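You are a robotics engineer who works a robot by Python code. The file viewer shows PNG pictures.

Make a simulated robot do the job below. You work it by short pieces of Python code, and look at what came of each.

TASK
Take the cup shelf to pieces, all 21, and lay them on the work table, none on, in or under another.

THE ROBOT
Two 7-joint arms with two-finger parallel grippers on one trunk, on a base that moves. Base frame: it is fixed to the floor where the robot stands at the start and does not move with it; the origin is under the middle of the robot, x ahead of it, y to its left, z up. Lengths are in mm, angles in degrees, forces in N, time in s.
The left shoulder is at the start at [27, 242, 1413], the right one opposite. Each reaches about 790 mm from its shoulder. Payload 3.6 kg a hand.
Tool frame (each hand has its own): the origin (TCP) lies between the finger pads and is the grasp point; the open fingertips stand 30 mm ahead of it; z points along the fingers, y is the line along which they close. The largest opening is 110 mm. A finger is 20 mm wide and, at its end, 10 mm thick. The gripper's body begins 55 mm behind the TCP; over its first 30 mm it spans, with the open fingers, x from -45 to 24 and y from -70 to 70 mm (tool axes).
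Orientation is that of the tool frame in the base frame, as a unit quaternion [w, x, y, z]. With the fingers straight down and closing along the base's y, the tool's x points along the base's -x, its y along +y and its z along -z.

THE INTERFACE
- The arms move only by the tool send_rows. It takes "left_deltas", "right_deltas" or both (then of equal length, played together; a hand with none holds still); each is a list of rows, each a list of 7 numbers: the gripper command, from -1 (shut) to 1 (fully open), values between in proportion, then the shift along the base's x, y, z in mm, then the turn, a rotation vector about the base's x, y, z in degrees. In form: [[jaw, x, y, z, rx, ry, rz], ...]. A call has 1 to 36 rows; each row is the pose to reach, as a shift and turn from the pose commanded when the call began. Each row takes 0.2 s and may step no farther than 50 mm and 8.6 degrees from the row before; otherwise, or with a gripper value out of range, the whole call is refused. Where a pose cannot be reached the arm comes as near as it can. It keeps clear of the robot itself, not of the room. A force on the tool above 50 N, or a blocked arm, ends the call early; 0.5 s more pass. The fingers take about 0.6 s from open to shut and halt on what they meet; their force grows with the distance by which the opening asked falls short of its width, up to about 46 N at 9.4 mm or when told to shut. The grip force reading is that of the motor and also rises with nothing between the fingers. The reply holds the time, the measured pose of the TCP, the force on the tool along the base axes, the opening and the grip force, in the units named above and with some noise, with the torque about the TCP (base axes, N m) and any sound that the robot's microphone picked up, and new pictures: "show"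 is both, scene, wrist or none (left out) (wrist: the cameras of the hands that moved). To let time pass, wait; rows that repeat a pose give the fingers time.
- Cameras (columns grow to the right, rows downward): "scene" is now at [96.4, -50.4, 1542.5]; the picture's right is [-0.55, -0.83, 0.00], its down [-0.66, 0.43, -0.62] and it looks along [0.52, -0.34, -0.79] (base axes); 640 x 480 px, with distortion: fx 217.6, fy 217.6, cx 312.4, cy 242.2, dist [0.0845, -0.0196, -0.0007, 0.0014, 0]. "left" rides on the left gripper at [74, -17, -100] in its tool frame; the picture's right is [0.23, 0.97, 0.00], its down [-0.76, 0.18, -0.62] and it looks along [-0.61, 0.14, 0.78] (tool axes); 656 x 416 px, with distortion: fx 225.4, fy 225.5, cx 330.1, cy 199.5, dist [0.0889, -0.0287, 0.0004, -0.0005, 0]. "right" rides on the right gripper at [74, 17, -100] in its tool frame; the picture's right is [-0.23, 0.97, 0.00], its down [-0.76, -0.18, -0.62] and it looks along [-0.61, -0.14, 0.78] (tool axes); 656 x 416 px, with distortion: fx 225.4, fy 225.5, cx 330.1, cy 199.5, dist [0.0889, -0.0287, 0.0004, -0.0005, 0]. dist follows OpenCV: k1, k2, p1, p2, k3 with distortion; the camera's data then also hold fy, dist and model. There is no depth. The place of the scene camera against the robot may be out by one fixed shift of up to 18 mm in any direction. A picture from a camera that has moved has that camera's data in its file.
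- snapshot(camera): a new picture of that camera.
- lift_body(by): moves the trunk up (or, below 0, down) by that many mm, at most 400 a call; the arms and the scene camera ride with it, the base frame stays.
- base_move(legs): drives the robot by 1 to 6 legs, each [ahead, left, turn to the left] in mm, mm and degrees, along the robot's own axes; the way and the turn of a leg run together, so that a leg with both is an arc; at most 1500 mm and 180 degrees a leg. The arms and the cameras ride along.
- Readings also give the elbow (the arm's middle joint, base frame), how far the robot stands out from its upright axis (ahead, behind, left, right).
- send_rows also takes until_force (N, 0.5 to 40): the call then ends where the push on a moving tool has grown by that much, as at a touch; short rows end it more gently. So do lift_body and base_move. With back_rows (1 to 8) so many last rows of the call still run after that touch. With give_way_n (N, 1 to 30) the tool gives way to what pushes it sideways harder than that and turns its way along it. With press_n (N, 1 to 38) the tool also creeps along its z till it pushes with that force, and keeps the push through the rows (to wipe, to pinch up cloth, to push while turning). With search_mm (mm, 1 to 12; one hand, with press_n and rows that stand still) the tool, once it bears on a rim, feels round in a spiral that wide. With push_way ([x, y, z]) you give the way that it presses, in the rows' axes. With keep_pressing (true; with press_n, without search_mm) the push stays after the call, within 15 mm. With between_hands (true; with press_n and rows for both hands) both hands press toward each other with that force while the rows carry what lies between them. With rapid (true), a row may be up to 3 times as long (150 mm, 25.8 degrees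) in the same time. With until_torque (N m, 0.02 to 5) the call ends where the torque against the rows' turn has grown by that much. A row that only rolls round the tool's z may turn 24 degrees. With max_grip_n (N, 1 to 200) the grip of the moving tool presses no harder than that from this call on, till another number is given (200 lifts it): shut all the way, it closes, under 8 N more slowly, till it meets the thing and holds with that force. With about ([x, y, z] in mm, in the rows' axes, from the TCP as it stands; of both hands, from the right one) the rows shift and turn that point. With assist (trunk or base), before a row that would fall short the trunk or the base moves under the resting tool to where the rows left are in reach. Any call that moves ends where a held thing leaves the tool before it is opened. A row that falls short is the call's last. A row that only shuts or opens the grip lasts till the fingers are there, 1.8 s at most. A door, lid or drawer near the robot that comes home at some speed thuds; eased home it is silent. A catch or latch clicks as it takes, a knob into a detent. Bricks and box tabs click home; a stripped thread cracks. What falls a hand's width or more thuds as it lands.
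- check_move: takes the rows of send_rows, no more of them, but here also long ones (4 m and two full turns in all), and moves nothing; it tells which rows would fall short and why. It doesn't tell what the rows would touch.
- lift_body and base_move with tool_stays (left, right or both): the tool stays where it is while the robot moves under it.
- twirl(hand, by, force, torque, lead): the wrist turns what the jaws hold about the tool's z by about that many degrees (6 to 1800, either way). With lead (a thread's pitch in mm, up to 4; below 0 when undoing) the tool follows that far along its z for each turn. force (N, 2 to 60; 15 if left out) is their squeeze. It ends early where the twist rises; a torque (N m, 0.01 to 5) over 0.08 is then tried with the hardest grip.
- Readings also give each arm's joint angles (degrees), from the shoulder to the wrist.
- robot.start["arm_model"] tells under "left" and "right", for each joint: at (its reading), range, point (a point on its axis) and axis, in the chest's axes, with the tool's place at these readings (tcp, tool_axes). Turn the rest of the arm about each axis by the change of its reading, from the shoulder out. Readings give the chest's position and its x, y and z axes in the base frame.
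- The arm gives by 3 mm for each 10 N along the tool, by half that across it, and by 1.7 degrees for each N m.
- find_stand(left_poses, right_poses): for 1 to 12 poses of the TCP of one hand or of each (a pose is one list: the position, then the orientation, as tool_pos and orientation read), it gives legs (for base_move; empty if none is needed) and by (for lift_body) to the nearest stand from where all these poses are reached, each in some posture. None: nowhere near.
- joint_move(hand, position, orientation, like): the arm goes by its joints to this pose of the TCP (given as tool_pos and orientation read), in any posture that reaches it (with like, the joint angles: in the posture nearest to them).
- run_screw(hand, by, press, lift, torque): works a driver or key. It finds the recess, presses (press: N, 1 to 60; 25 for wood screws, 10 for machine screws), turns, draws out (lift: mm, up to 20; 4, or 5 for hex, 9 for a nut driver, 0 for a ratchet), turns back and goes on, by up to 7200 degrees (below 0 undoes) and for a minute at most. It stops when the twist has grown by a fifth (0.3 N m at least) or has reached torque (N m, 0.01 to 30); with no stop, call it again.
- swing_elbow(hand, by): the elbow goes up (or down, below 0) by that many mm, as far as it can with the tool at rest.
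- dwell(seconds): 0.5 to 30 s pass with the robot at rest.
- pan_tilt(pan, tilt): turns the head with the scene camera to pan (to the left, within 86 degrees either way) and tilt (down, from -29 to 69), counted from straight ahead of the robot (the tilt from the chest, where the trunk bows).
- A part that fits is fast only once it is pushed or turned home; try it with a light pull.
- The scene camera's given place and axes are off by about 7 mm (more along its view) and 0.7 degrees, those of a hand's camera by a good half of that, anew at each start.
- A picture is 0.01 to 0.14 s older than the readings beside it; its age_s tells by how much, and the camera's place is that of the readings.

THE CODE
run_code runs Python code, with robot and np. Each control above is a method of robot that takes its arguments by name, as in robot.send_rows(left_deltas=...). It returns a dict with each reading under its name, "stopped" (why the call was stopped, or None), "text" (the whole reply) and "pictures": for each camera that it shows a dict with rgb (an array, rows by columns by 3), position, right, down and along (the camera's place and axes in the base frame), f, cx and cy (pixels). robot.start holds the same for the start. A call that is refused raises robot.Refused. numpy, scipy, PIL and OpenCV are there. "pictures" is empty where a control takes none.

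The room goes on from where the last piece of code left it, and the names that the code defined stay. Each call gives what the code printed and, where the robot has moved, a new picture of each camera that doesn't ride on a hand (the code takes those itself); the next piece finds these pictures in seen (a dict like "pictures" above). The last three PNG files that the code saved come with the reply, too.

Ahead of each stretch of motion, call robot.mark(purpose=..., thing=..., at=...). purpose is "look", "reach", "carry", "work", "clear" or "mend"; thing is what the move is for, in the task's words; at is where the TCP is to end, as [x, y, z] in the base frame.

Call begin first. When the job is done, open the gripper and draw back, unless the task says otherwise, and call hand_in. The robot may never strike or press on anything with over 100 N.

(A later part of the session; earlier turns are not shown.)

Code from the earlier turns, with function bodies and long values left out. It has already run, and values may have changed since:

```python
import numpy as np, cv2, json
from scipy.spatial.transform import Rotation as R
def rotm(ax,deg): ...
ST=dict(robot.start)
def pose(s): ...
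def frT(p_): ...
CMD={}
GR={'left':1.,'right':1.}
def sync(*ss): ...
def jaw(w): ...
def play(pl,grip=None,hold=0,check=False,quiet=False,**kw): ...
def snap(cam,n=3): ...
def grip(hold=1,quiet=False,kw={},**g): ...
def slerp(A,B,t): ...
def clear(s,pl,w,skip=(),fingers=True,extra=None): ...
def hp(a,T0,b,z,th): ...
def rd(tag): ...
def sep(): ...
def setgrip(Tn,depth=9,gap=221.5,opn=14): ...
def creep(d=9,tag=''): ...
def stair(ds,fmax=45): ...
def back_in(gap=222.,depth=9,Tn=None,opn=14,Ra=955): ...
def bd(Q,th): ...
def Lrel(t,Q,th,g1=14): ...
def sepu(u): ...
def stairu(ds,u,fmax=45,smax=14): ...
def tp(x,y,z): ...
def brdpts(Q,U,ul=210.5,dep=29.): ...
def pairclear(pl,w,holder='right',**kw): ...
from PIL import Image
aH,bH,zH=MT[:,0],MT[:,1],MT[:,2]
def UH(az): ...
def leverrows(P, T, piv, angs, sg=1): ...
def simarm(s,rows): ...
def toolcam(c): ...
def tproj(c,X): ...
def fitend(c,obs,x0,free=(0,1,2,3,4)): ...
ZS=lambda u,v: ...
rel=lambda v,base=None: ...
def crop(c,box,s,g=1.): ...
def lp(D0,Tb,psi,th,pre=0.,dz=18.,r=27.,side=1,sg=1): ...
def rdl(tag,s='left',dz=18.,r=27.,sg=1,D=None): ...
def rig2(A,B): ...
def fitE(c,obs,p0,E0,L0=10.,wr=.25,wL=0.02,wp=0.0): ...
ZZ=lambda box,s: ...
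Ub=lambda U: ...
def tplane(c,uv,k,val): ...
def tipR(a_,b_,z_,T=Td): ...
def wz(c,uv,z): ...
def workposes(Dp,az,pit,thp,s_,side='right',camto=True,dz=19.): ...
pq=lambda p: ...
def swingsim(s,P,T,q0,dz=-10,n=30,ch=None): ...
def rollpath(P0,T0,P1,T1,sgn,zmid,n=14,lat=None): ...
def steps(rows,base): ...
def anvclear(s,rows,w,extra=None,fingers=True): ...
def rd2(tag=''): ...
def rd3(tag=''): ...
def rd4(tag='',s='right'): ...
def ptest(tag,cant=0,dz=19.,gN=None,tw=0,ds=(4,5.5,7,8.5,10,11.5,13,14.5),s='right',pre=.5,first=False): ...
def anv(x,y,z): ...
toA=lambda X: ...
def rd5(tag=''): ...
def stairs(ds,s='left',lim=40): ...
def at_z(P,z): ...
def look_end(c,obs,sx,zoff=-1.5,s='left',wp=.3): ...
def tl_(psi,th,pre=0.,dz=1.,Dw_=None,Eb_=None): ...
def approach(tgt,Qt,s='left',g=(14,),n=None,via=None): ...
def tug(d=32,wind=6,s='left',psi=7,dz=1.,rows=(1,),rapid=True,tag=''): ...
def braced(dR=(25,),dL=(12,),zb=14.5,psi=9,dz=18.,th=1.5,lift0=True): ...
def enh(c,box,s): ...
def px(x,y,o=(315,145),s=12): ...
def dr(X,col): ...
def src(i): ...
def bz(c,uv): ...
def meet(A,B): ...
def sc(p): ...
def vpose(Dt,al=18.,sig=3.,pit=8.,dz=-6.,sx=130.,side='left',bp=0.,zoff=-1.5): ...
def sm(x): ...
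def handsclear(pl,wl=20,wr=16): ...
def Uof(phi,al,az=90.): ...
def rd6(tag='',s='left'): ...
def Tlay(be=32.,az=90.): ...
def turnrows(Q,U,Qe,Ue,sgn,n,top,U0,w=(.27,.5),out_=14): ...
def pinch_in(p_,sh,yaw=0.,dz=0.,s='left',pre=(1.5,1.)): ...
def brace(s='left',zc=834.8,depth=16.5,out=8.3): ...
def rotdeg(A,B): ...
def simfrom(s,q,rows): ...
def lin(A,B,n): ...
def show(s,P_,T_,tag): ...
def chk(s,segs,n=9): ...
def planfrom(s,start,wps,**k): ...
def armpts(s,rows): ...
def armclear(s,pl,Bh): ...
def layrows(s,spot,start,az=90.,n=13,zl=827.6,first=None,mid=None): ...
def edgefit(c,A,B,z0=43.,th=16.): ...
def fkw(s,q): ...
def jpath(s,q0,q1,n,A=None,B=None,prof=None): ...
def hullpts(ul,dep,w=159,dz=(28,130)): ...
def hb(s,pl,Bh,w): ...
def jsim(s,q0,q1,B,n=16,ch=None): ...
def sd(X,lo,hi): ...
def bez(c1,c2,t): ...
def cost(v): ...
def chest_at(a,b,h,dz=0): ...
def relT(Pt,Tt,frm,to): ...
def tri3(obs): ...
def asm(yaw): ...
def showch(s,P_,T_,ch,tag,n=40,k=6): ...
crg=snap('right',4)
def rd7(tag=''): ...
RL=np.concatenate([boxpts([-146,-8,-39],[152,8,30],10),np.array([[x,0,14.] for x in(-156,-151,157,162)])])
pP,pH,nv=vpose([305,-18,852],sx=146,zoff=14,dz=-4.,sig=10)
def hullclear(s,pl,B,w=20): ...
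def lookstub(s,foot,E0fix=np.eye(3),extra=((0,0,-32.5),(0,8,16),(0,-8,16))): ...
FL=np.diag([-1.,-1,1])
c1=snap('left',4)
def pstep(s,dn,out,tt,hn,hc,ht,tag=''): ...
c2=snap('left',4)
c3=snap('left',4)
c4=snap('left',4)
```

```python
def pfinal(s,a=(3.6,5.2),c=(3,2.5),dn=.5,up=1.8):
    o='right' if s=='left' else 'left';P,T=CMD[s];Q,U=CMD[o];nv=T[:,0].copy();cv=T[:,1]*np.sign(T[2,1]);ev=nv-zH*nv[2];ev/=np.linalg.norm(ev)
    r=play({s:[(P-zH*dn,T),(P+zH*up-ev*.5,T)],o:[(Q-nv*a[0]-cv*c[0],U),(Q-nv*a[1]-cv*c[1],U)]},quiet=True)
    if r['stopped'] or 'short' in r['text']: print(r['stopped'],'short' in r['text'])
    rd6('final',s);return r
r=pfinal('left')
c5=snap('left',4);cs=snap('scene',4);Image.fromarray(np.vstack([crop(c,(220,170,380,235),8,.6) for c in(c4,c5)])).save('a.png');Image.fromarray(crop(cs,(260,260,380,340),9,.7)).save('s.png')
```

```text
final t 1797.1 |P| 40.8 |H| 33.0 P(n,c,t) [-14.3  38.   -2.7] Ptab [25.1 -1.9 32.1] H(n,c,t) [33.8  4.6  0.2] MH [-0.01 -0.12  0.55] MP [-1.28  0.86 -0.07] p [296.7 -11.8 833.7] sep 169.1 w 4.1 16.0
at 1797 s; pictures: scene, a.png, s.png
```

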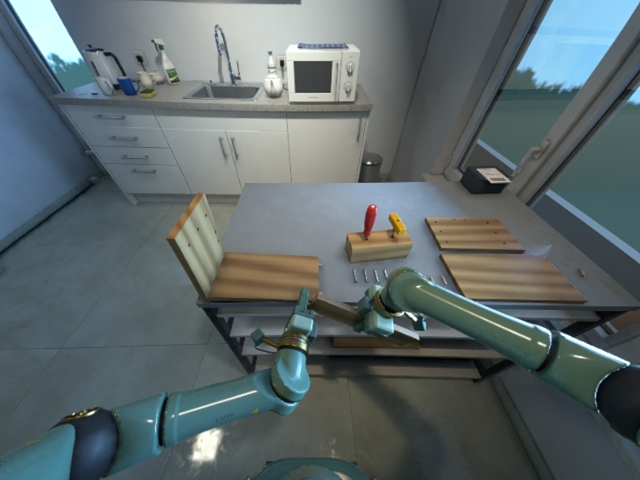

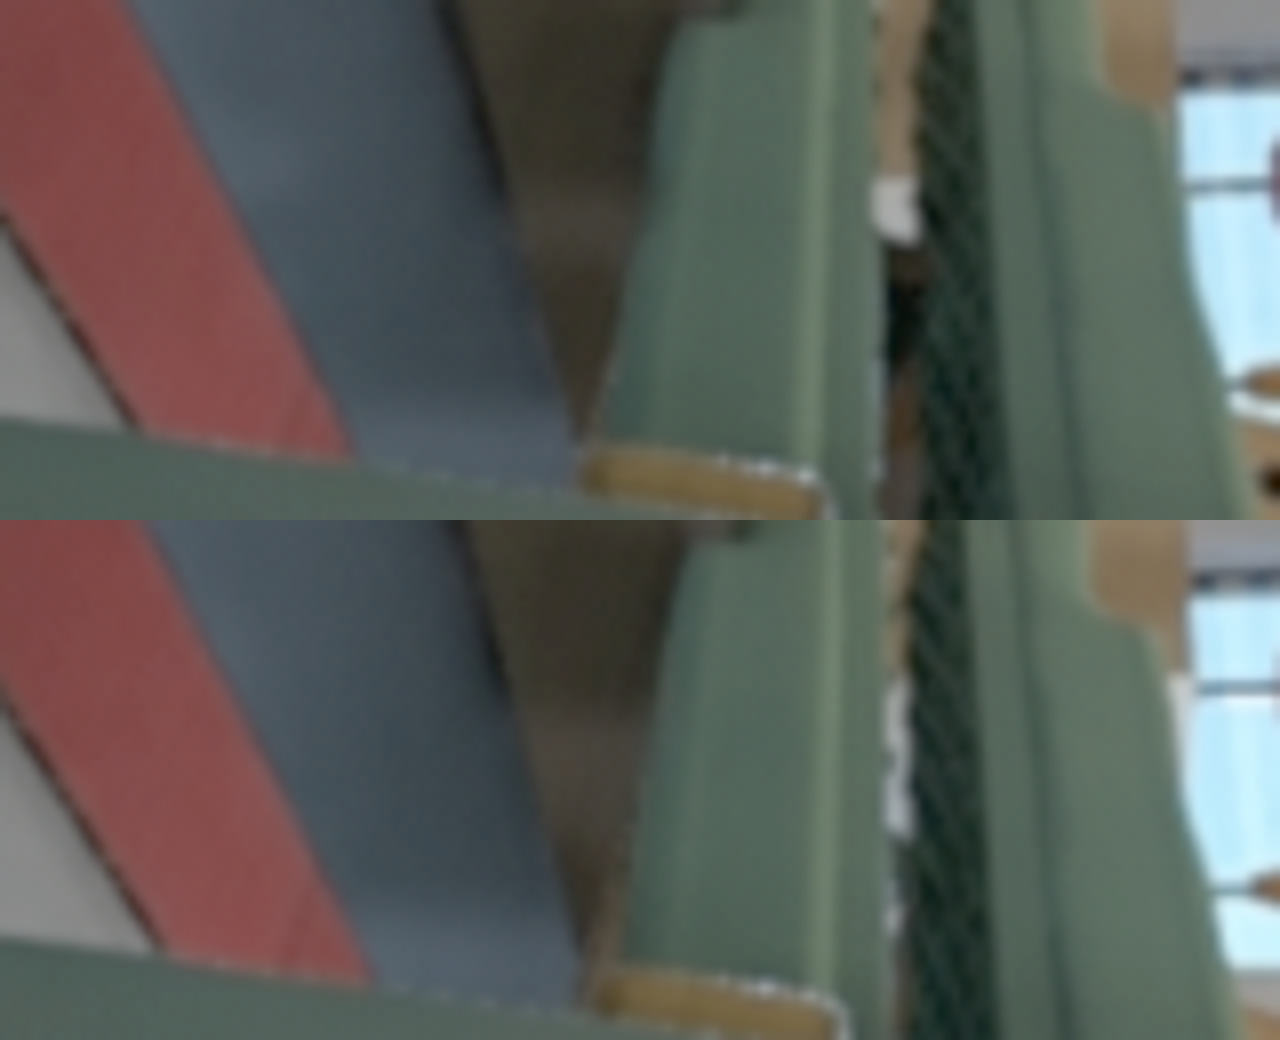

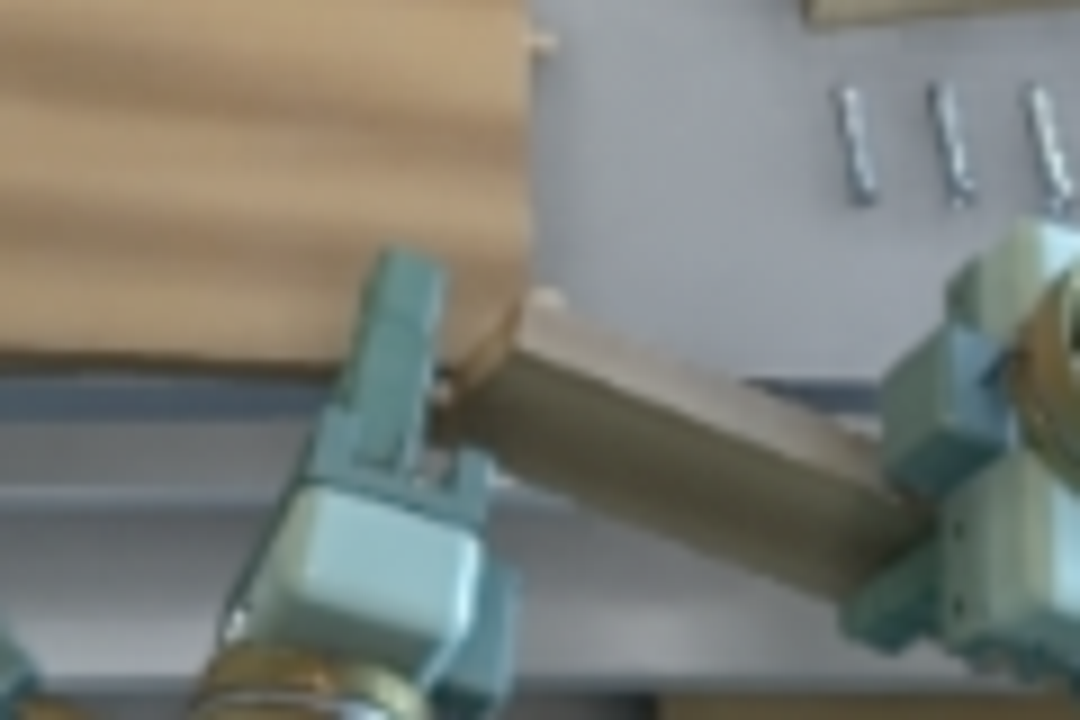

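```python
def relrot(s):
    o='right' if s=='left' else 'left';T=pose(s)[1];U=pose(o)[1];Tc=CMD[s][1];Uc=CMD[o][1]
    B=np.stack([Tc[:,0],Tc[:,1]*np.sign(Tc[2,1]),Tc[:,2]],1)
    a=np.degrees(R.from_matrix(T@Tc.T).as_rotvec())@B;b=np.degrees(R.from_matrix(U@Uc.T).as_rotvec())@B
    ax=U[:,0]*np.sign(U[:,0]@T[:,0])
    print('puller rot(n,c,t)',a.round(1),'holder',b.round(1),'axis vs pad: c %.1f t %.1f'%(np.degrees(ax@T[:,1]*np.sign(T[2,1])),np.degrees(ax@T[:,2])),'defl P',((pose(s)[0]-CMD[s][0])@B).round(1),'H',((pose(o)[0]-CMD[o][0])@B).round(1))
relrot('left')
cr=snap('right',4);Image.fromarray(np.concatenate([crop(c,(240,0,420,260),4,.7) for c in(crg,cr)],1)).save('r.png')
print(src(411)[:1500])
```

```text
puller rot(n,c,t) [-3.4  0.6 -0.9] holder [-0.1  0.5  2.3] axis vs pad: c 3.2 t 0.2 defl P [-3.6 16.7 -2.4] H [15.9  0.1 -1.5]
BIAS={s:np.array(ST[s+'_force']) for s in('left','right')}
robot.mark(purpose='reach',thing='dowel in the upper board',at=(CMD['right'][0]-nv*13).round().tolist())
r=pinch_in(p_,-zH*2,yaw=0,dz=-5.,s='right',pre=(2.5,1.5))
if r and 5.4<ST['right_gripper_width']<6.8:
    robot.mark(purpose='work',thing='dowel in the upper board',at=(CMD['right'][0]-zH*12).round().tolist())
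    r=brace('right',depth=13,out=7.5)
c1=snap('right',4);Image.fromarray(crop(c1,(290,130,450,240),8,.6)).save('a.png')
at 1797 s; pictures: r.png
```

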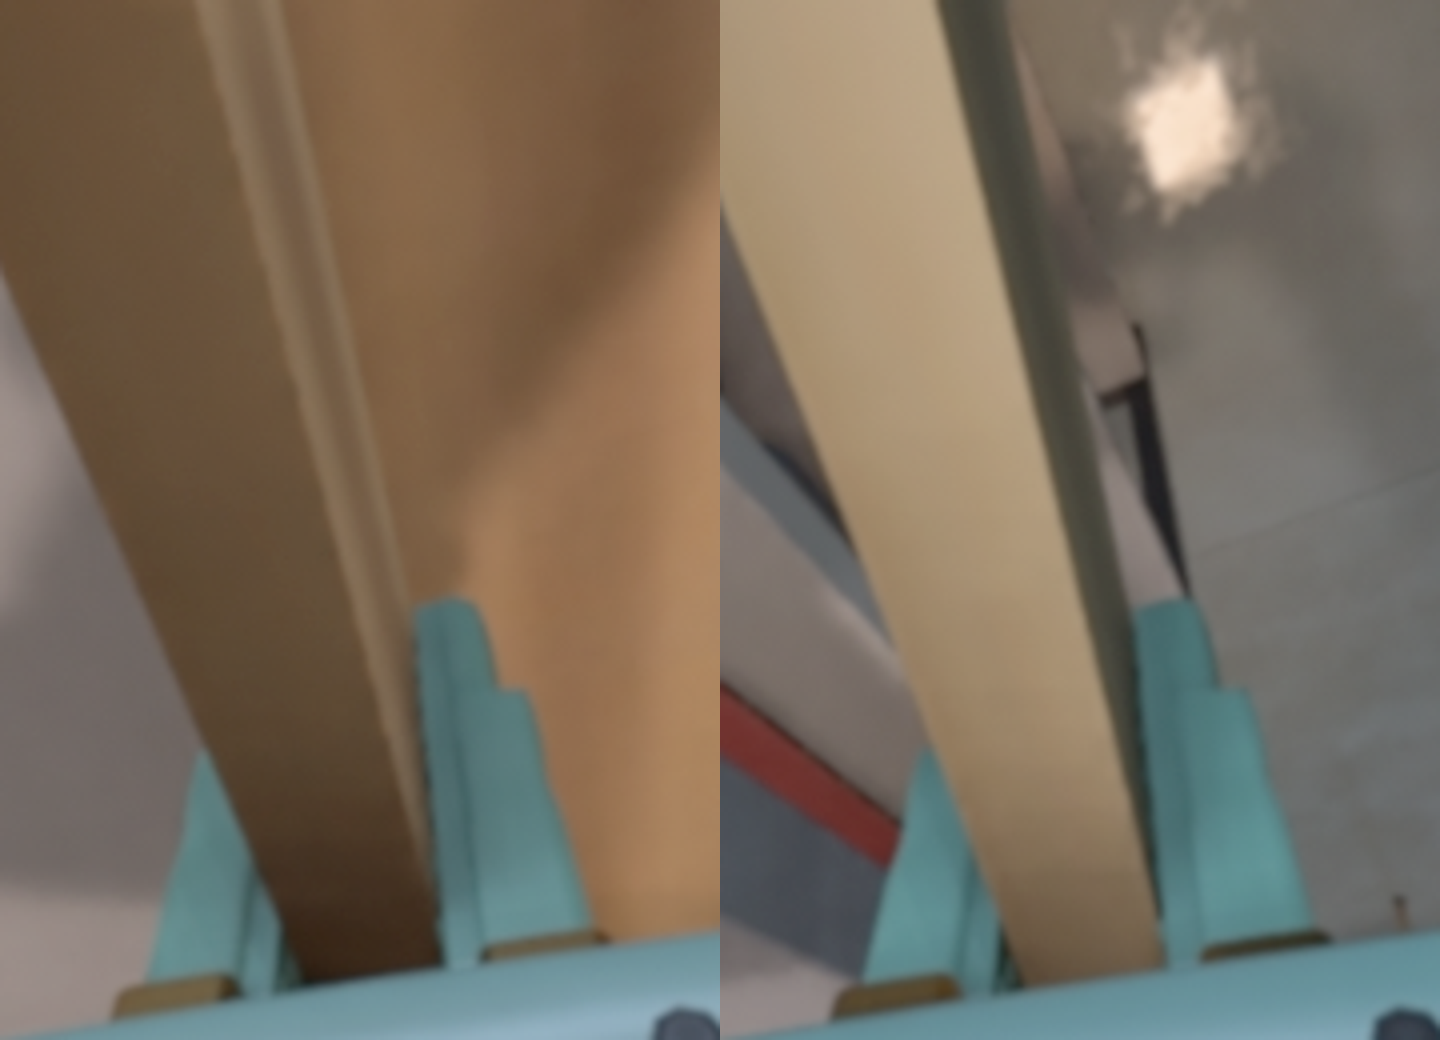

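```python
P,T=CMD['left'];Q,U=CMD['right'];Pm,Tm=pose('left');Qm,Um=pose('right');nv=T[:,0].copy();cv=T[:,1]*np.sign(T[2,1])
Ph=pP[0]+nv*12-zH*2;Qh=pH[0]-zH*2-cv*7
robot.mark(purpose='mend',thing='dowel in the rail',at=Ph.round().tolist())
rl=[(P+(Pm-P)*.45,T),(P+(Pm-P)*.95+zH*.5,T),(Pm+zH*4,T),(Pm+(Ph-Pm)*.55,T),(Ph,T),(Ph,T)]
rr=[(Q+(Qm-Q)*.7,U),(Qm+zH*1,U),(Qm+zH*4.5,U),(Qm+(Qh-nv*4-Qm)*.6,U),(Qh-nv*2,U),(Qh,U)]
r=play({'left':rl,'right':rr},grip={'left':[-1,-1,jaw(9),jaw(17),jaw(20)]},quiet=True);print(r['stopped'],'short' in r['text']);rd7()
cr=snap('right',4);Image.fromarray(np.concatenate([crop(c,(220,0,420,260),3,.7) for c in(crg,cr)],1)).save('r.png')
cL,pk,E0,Z7=lookstub('left',[-146,0,14],FL)
```

```text
stopped in row 2 (left hand): the held thing left the tool; the commanded pose is now the measured one False
 1797.9 R [-0.2  0.3 -2.5] [-0.03 -0.02  0.01] L [ 1.9 -0.   3. ] [ 0.06 -0.03 -0.06] pR [464.  -44.2 774.3] pL [288.4 -10.  833.1] w 0.1 15.8
pk [-42.1 -15.4  -3.3]
(0, 0, 0) [863. 718.]
(10, 0, 0) [878. 648.]
(0, 0, -32.5) [1194.  793.]
(0, 8, 16) [721. 620.]
(0, -8, 16) [668. 748.]
at 1798 s; pictures: scene, r.png, a.png
```

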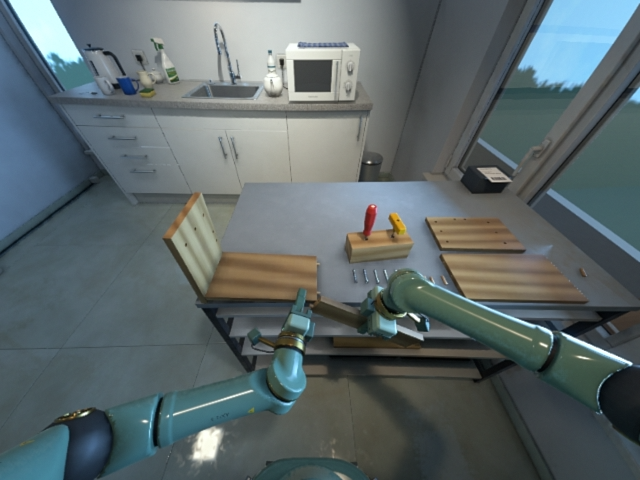

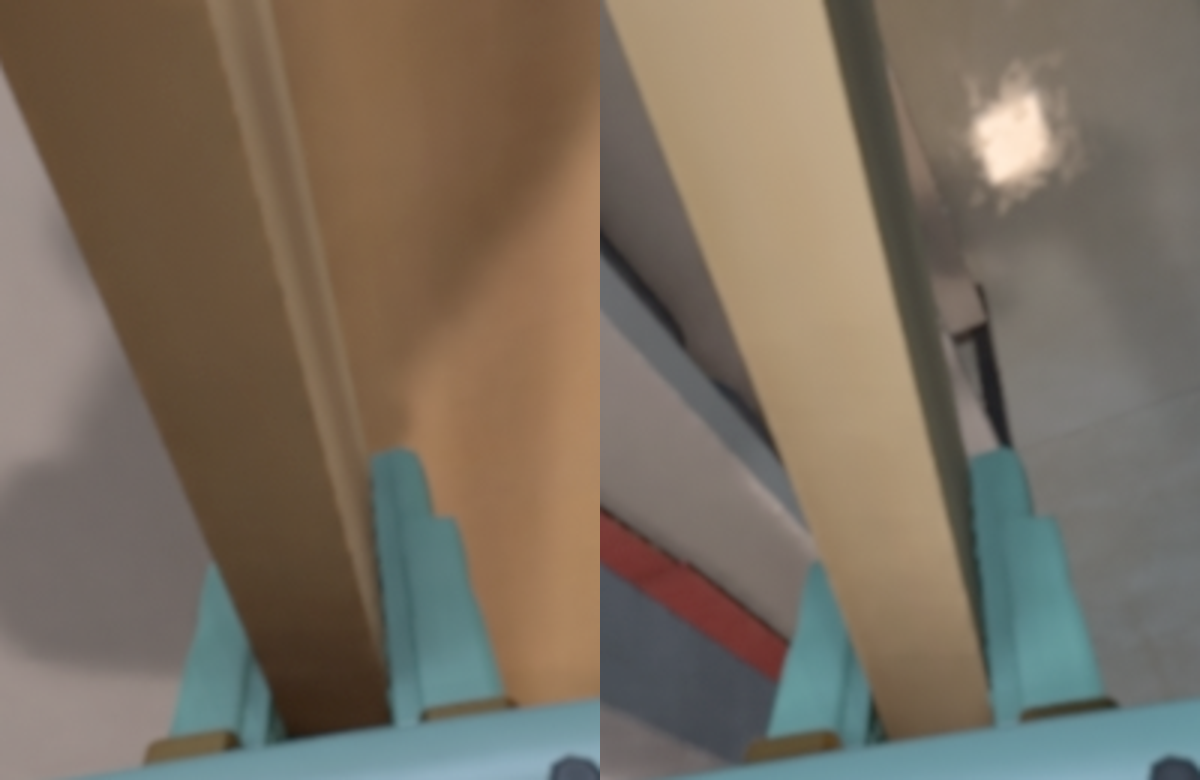

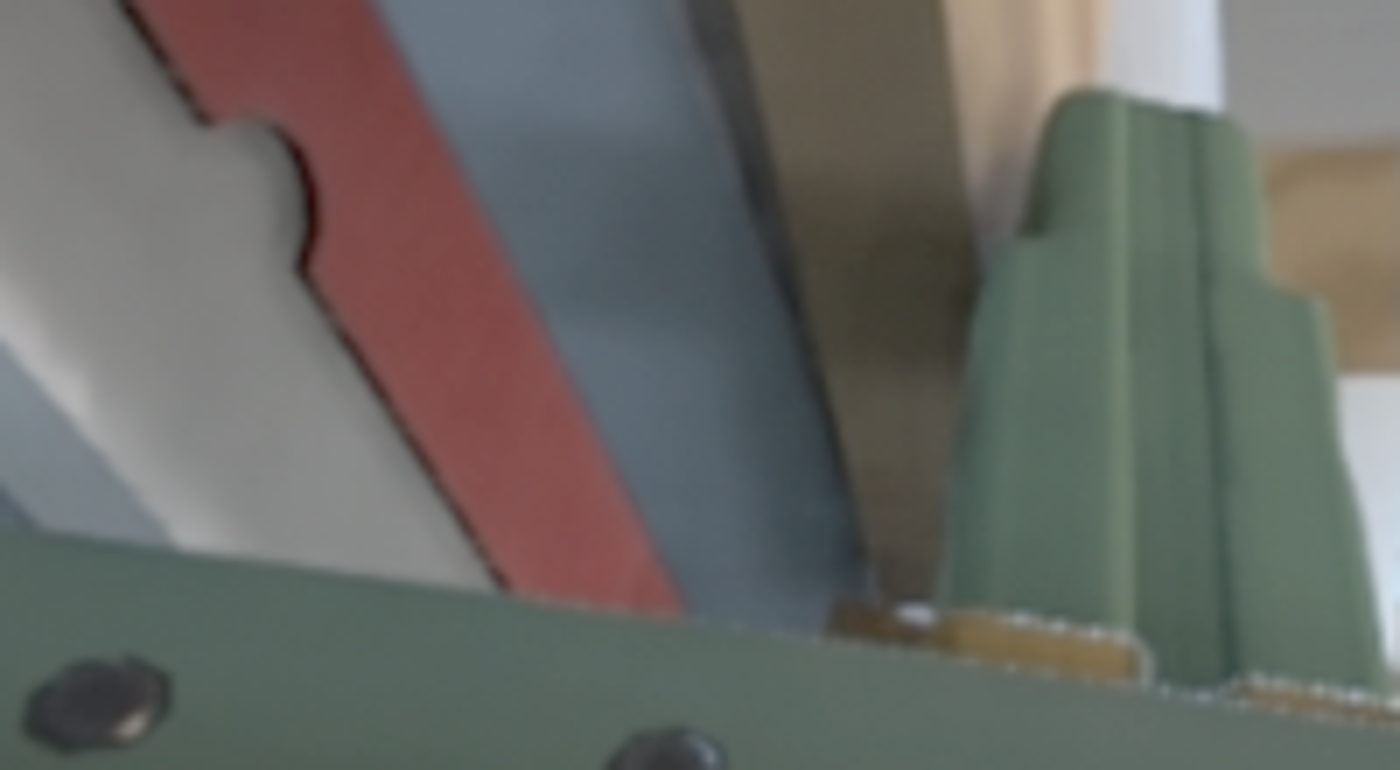

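```python
sync();GR['left']=-1
def holdpose(pP,Dt_world,foot,th,flip=False,bp=0.):
    """holder pose for a piece turned by th (deg, about the tool's y) in the grip; foot: dowel foot in the holder's frame"""
    return None
pP,pH,nv=vpose([305,-18,850],sx=146,zoff=14,dz=-4.,sig=10);Pp=pP[0]+nv*15
Rslip=rotm([0,1,0],-3.)   # piece axes in the tool frame
print(Rslip@np.array([-146,0,14.]))
FOOT=Rslip@np.array([-146,0,14.]);Uh=pH[1]@Rslip.T;Qh=frT([305,-18,850])-Uh@FOOT
P,T=CMD['left'];Q,U=CMD['right']
pL=planfrom('left',(P,T),[(P+zH*10-aH*3,slerp(T,pP[1],.6)),(Pp,pP[1])],n=7);pr=planfrom('right',(Q,U),[(Q+(Qh-Q)*.5-nv*8,slerp(U,Uh,.7)),(Qh,Uh)],n=7)
pl={'left':pL,'right':pr};RL2=RL@Rslip.T;print(play(pl,check=True),hullclear('left',pl,RL2),clear('right',pr,16,extra=RL2))
r=play(pl,grip={'left':[jaw(0),jaw(3),jaw(8),jaw(14),jaw(20)]},quiet=True);print(r['stopped'],'short' in r['text']);rd7()
cL,pk,E0,Z7=lookstub('left',FOOT,Rslip@FL)
```

```text
[-146.53    0.      6.34]
every row is in reach [22, 22, 21, 17, 14, 12, 11] {'table': (10, 0), 'board2': (10, 3), 'shelves': (26, 1), 'screws': (33, 0)}
None False
 1800.2 R [-0.6  0.6 -2.2] [-0.02 -0.01  0.03] L [-0.3 -0.1  0. ] [ 0.   -0.01  0.01] pR [446.2 -42.8 817.4] pL [281.8  -9.6 856.3] w 20.6 15.8
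pk [-25.4   1.   -4.3]
(0, 0, 0) [1066.  632.]
(10, 0, 0) [1090.  553.]
(0, 0, -32.5) [1416.  727.]
(0, 8, 16) [915. 526.]
(0, -8, 16) [868. 650.]
at 1800 s; pictures: scene, a.png
```

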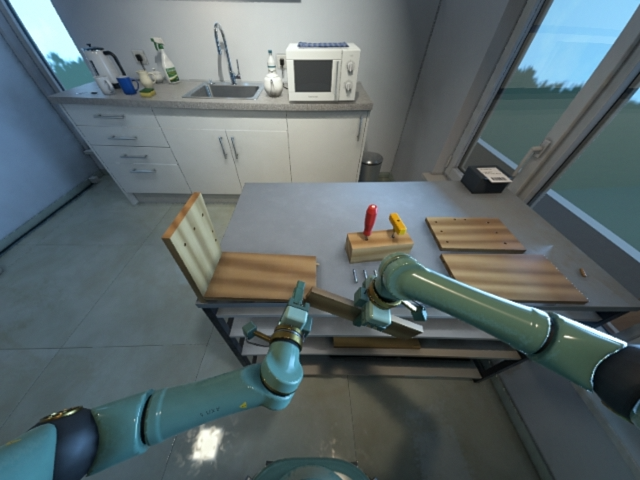

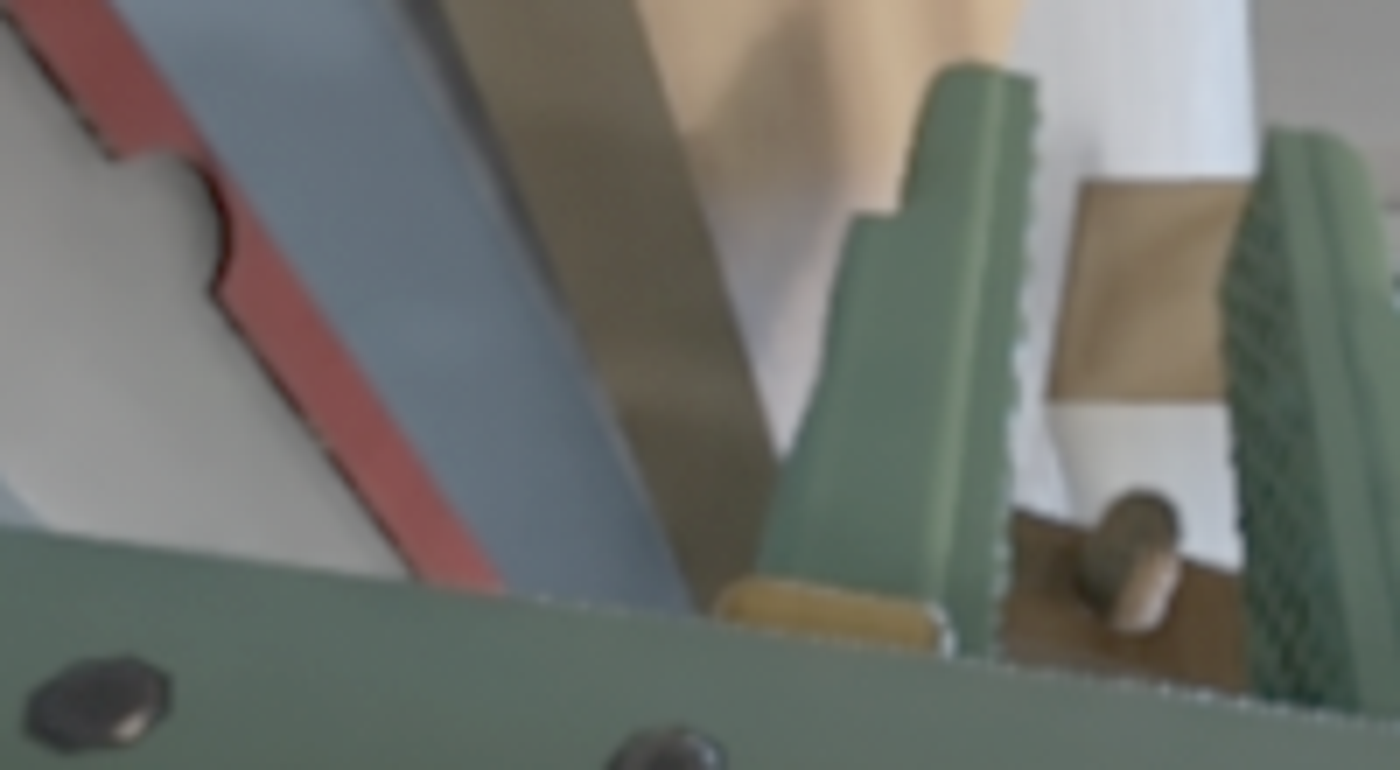

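```python
cr=snap('right',6)
def edge_u(c,v,u0,w=7):
    im=c['rgb'].astype(float);x=im[v-1:v+2,int(u0)-w:int(u0)+w+1].mean(0);g=np.abs(np.diff(x,axis=0)).sum(1);i=g.argmax();lo,hi=max(0,i-2),min(len(g),i+3)
    return int(u0)-w+.5+(g[lo:hi]*np.arange(lo,hi)).sum()/g[lo:hi].sum()
for c,(a0,a1) in((crg,(211,292)),(cr,(222,292))):
    out=[]
    for v in(3,30,60,90,120,150,175):
        u=edge_u(c,v,a0+(a1-a0)*v/188.);X=tplane(c,(u,v),1,-8.);out.append((X[0],X[2]))
    out=np.array(out);pf=np.polyfit(out[:,0],out[:,1],1);print(out.round(1).tolist(),'slope %.2f deg, z0 %.1f'%(np.degrees(np.arctan(pf[0])),pf[1]))
obs=[(('tip',0,0,0),Z7(1141,524)),([0,0,0],Z7(1118,597))]
p_,E_,L_=fitE(cL,obs,pk+[2,3,0],E0,L0=9.5,wL=.3,wp=.15,wr=.5)
Pm,Tm=cL['tool'];Qm,Um=pose('right');print('foot in holder',(Um.T@(Pm+Tm@p_-Qm)).round(1),[wz(cL,Z7(*q),820).round(1).tolist() for q in[(637,0),(780,460)]])
```

```text
[[81.8, -40.2], [77.5, -40.0], [71.9, -39.9], [65.5, -39.8], [57.7, -39.6], [48.2, -39.2], [38.7, -39.1]] slope -1.52 deg, z0 -38.0
[[83.7, -28.5], [78.6, -28.9], [72.2, -29.3], [64.8, -29.7], [56.0, -30.0], [45.8, -30.9], [35.6, -31.3]] slope 3.34 deg, z0 -33.5
p [-21.8   4.9  -2.7] rot [-0.   0.  -0.1] L 9.2 res [ 0.1 -0.  -0.1  0. ]
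foot in holder [-150.    -2.1    2.5] [[254.3, 4.3, 820.0], [301.1, -2.2, 820.0]]
at 1800 s; pictures: none, as the robot has not moved
```

```python
def axes(s):
    T=CMD[s][1];n_=T[:,0].copy();c_=T[:,1]*np.sign(T[2,1]);e=n_-zH*n_[2];e/=np.linalg.norm(e);return n_,c_,T[:,2].copy(),e,np.cross(n_,c_)
def pinch2(s,p_,sh,dz=-4.,rot=0.,pre=(2.5,1.5)):
    o='right' if s=='left' else 'left';P,T=CMD[s];Q,U=CMD[o];D=P+T@p_;n_,c_,t_,e,w=axes(s);Rm=rotm(w,rot)
    U1=Rm@U;Pz=D+sh+T@np.array([10,0,-dz]);Qz=D+sh+Rm@(Q-D)
    f=[.15,.5,.85,1];ax=(Pz-P)@n_;lat=(Pz-P)-n_*ax
    r=play({s:[(P+lat*min(1,t*2.2)+n_*(ax-pre[0])*t,T) for t in f],o:[(Q+(Qz+n_*pre[1]-Q)*min(1,t*2),slerp(U,U1,min(1,t*2))) for t in f]},grip={s:[jaw(18),jaw(15),jaw(13),jaw(12)]},quiet=True)
    if r['stopped'] or 'short' in r['text']: print(r['stopped'],r['text']);return None
    r=grip(quiet=True,**{s:-1});rd6('shut',s);return r
def pstep2(s,dn,out,tt,hn,hc,ht,rH,rP,tag=''):
    o='right' if s=='left' else 'left';P,T=CMD[s];Q,U=CMD[o];n_,c_,t_,e,w=axes(s)
    r=play({s:[(P-zH*dn+e*out-t_*tt,rotm(w,rP)@T)],o:[(Q-n_*hn-c_*hc+t_*ht,rotm(w,rH)@U)]},quiet=True)
    if r['stopped'] or 'short' in r['text']: print(r['stopped'],'short' in r['text'])
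    rd6(tag,s);return r
def tiltnow(s,Rs):
    """angle of the piece's axis against the pads; Rs: piece axes in the holder's frame"""
    o='right' if s=='left' else 'left';T=pose(s)[1];ax=pose(o)[1]@Rs[:,0];ax*=np.sign(ax@T[:,0]);print('   tilt c %.1f t %.1f'%(np.degrees(ax@T[:,1]*np.sign(T[2,1])),np.degrees(ax@T[:,2])))
Rslip=rotm([0,1,0],-4.7)
BIAS={s:np.array(ST[s+'_force']) for s in('left','right')}
robot.mark(purpose='reach',thing='dowel in the rail',at=(CMD['left'][0]-nv*12).round().tolist())
r=pinch2('left',p_,-zH*6+bH*0-aH*1,dz=-4.,rot=-1.7,pre=(2.2,1.3));tiltnow('left',Rslip)
if r and 5.4<ST['left_gripper_width']<6.8:
    robot.mark(purpose='work',thing='dowel in the rail',at=(CMD['left'][0]-zH*12).round().tolist())
    r=brace('left',zc=837.2,depth=14,out=7.5);tiltnow('left',Rslip)
c1=snap('left',4);Image.fromarray(crop(c1,(220,130,380,240),8,.6)).save('a.png')
```

```text
shut t 1802.2 |P| 8.4 |H| 8.7 P(n,c,t) [ 7.9 -1.7 -0.1] Ptab [-8.3  1.   0.9] H(n,c,t) [-8.7  2.  -1.4] MH [-0.02  0.07  0.24] MP [ 0.   -0.1  -0.09] p [294.3  -8.  849.4] sep 160.6 w 6.0 15.8
   tilt c 0.3 t 0.4
None False gap 12.2 Fn 8.3 Hc 1.8
press t 1803.5 |P| 30.6 |H| 8.9 P(n,c,t) [ 2.3 29.8 -6.6] Ptab [ 6.4 -3.6 29.7] H(n,c,t) [ 5.9 -3.   3.4] MH [-0.2  -0.35 -0.36] MP [-0.67  0.21 -0.17] p [293.5  -9.1 835.9] sep 160.6 w 5.9 15.8
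   tilt c 0.2 t 1.1
at 1804 s; pictures: scene, a.png
```

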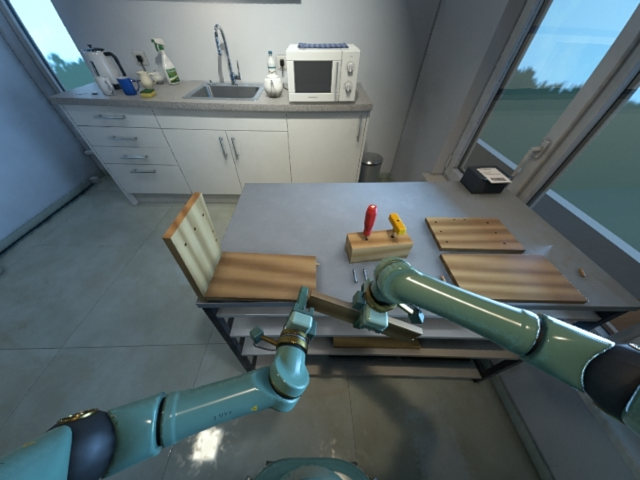

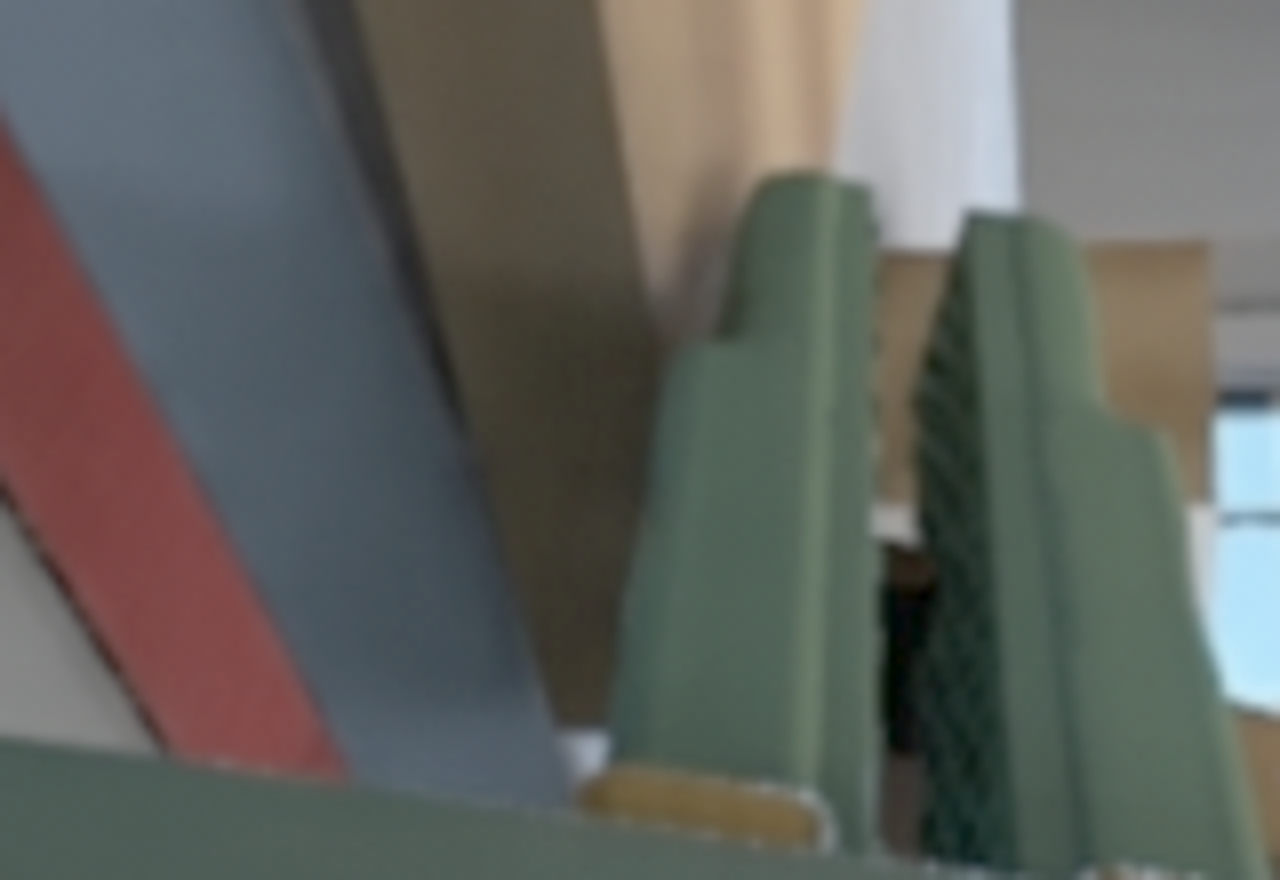

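```python
r=pstep2('left',5.2,2.2,.8,13,3.5,1.5,-1.0,.4,'B');tiltnow('left',Rslip)
c2=snap('left',4);Image.fromarray(np.vstack([crop(c,(220,170,380,235),8,.6) for c in(c1,c2)])).save('a.png')
```

```text
B t 1804.2 |P| 41.2 |H| 30.0 P(n,c,t) [-6.1 40.7 -4.7] Ptab [18.3 -2.3 36.9] H(n,c,t) [29.3 -2.9  3.6] MH [-0.05 -0.43 -0.04] MP [-1.19  0.83 -0.11] p [294.2  -9.3 834.9] sep 159.8 w 6.1 15.8
   tilt c 0.1 t 2.1
at 1804 s; pictures: scene, a.png
```

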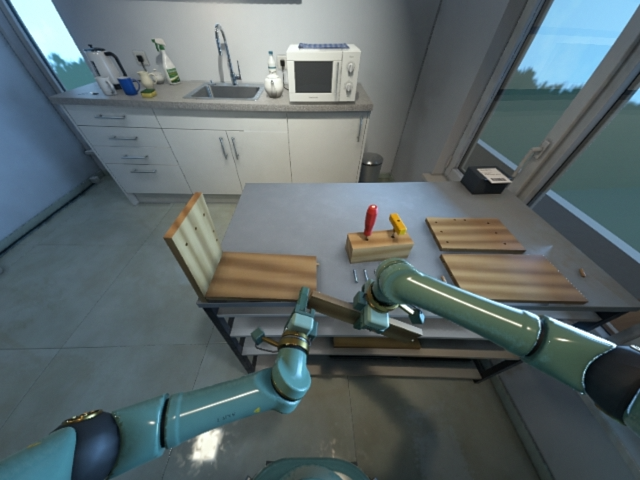

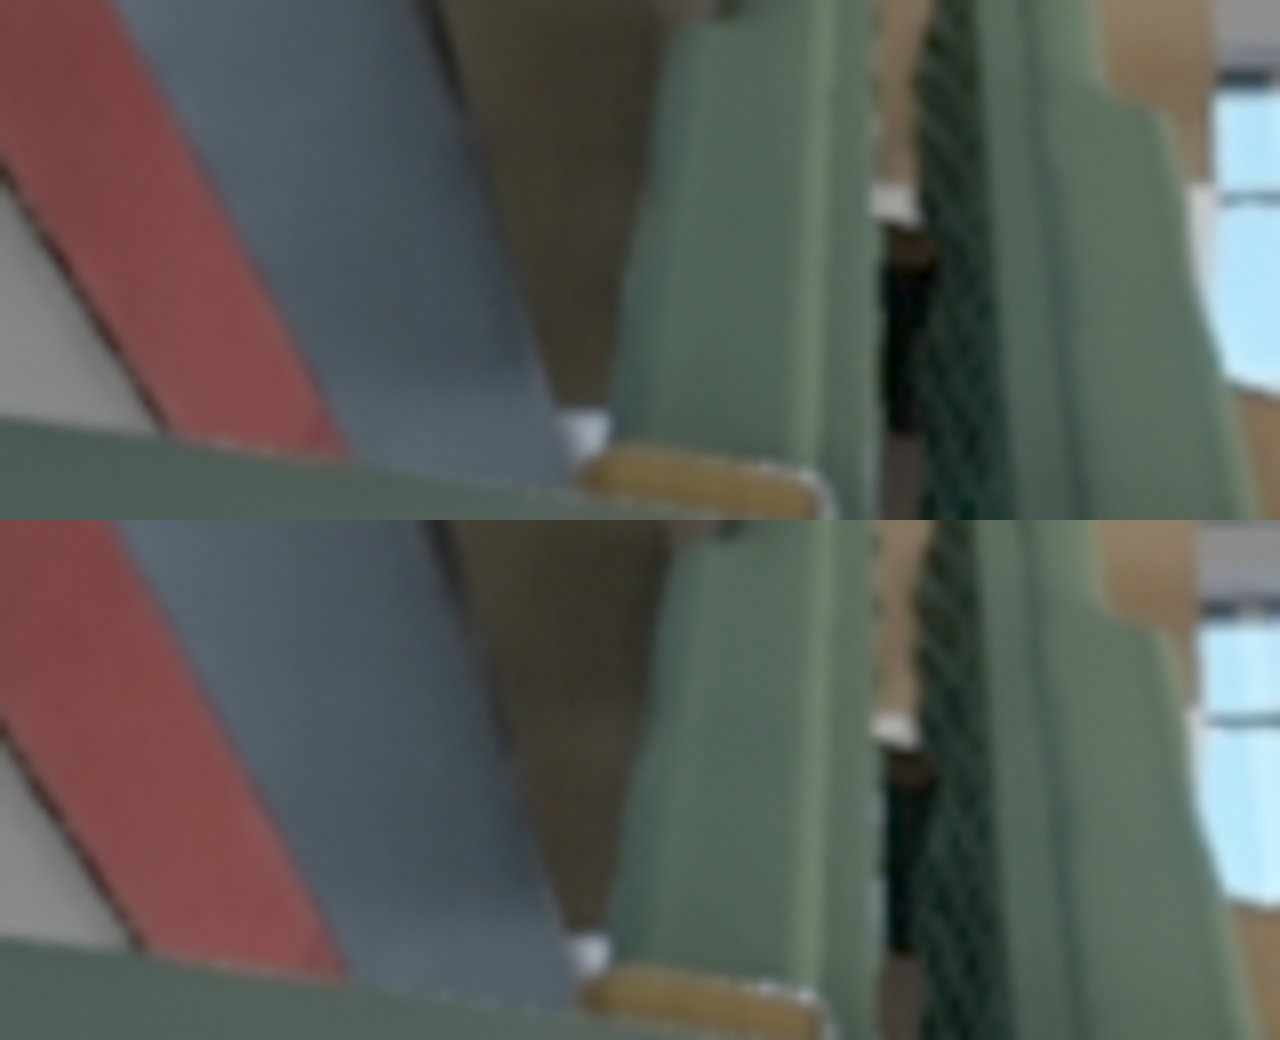

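```python
r=pstep2('left',2.2,1.3,.6,5.3,2.2,1.2,-.8,.2,'B2');tiltnow('left',Rslip)
c3=snap('left',4);Image.fromarray(np.vstack([crop(c,(220,170,380,235),8,.6) for c in(c2,c3)])).save('a.png')
```

```text
B2 t 1804.9 |P| 45.8 |H| 38.0 P(n,c,t) [-12.8  44.   -3. ] Ptab [26.  -1.5 37.6] H(n,c,t) [37.8 -1.4  2.6] MH [-0.05 -0.35  0.34] MP [-1.27  1.08 -0.06] p [295.3  -9.9 834.4] sep 161.1 w 6.1 15.8
   tilt c 0.4 t 1.8
at 1805 s; pictures: scene, a.png
```

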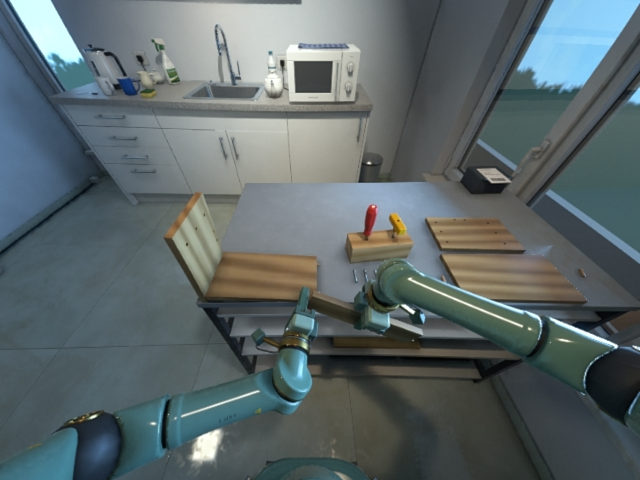

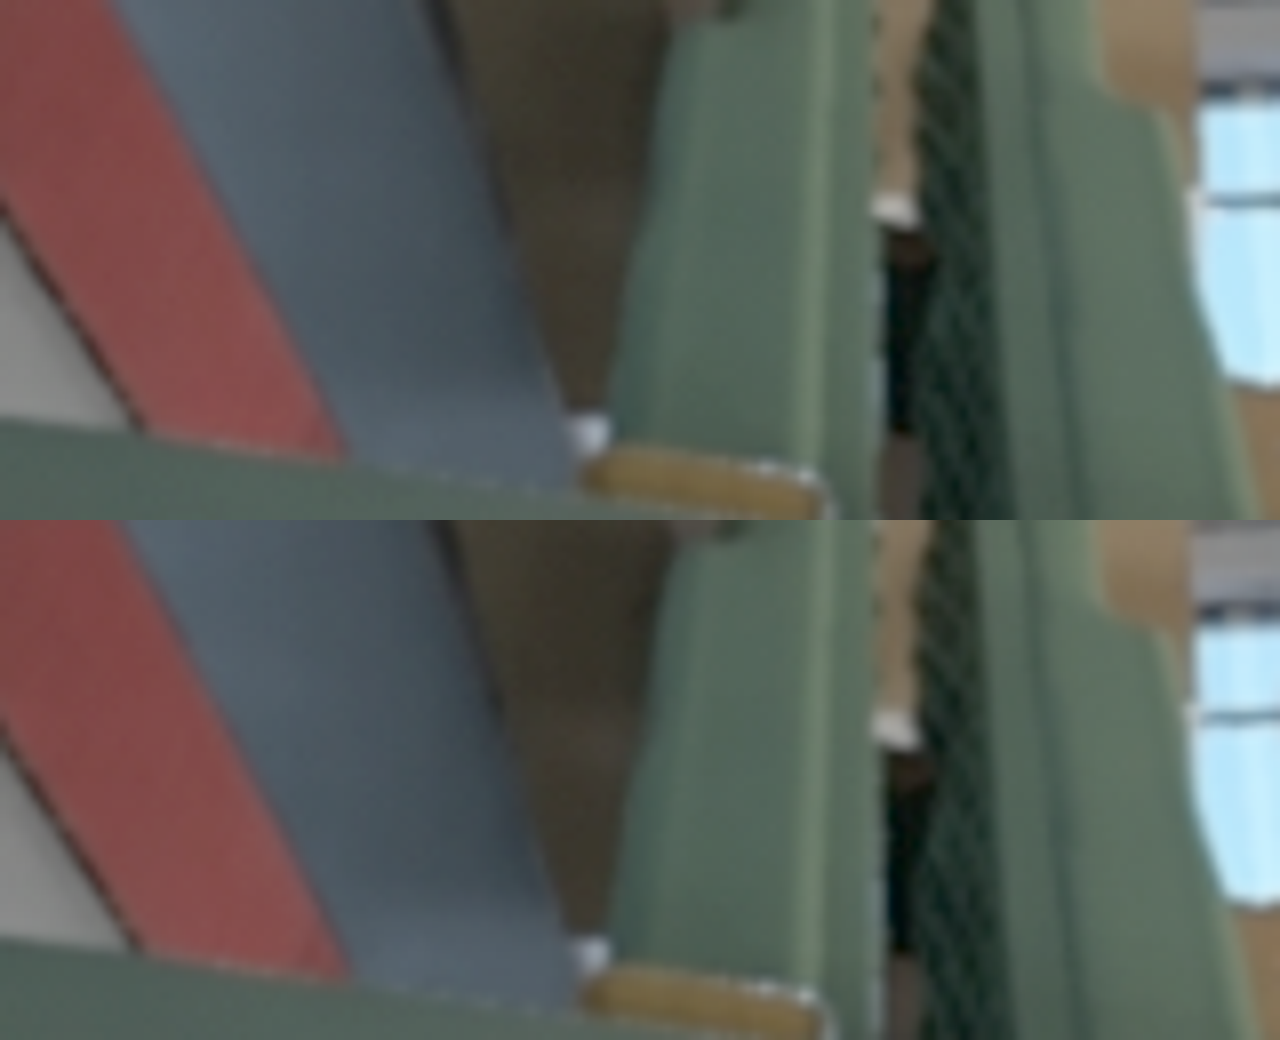

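```python
r=pstep2('left',.6,0,.2,4.8,1.2,.5,-.4,.1,'B3');tiltnow('left',Rslip)
c4=snap('left',4);Image.fromarray(np.vstack([crop(c,(220,170,380,235),8,.6) for c in(c3,c4)])).save('a.png')
```

```text
B3 t 1805.5 |P| 42.5 |H| 3.4 P(n,c,t) [ 1.5 41.8 -8. ] Ptab [11.3 -4.2 40.7] H(n,c,t) [-2.5  0.3  0.5] MH [0.02 0.03 0.07] MP [-1.17 -0.08 -0.34] p [295.3  -9.9 834.5] sep 185.1 w 5.6 15.8
   tilt c -0.5 t 0.6
at 1805 s; pictures: scene, a.png
```

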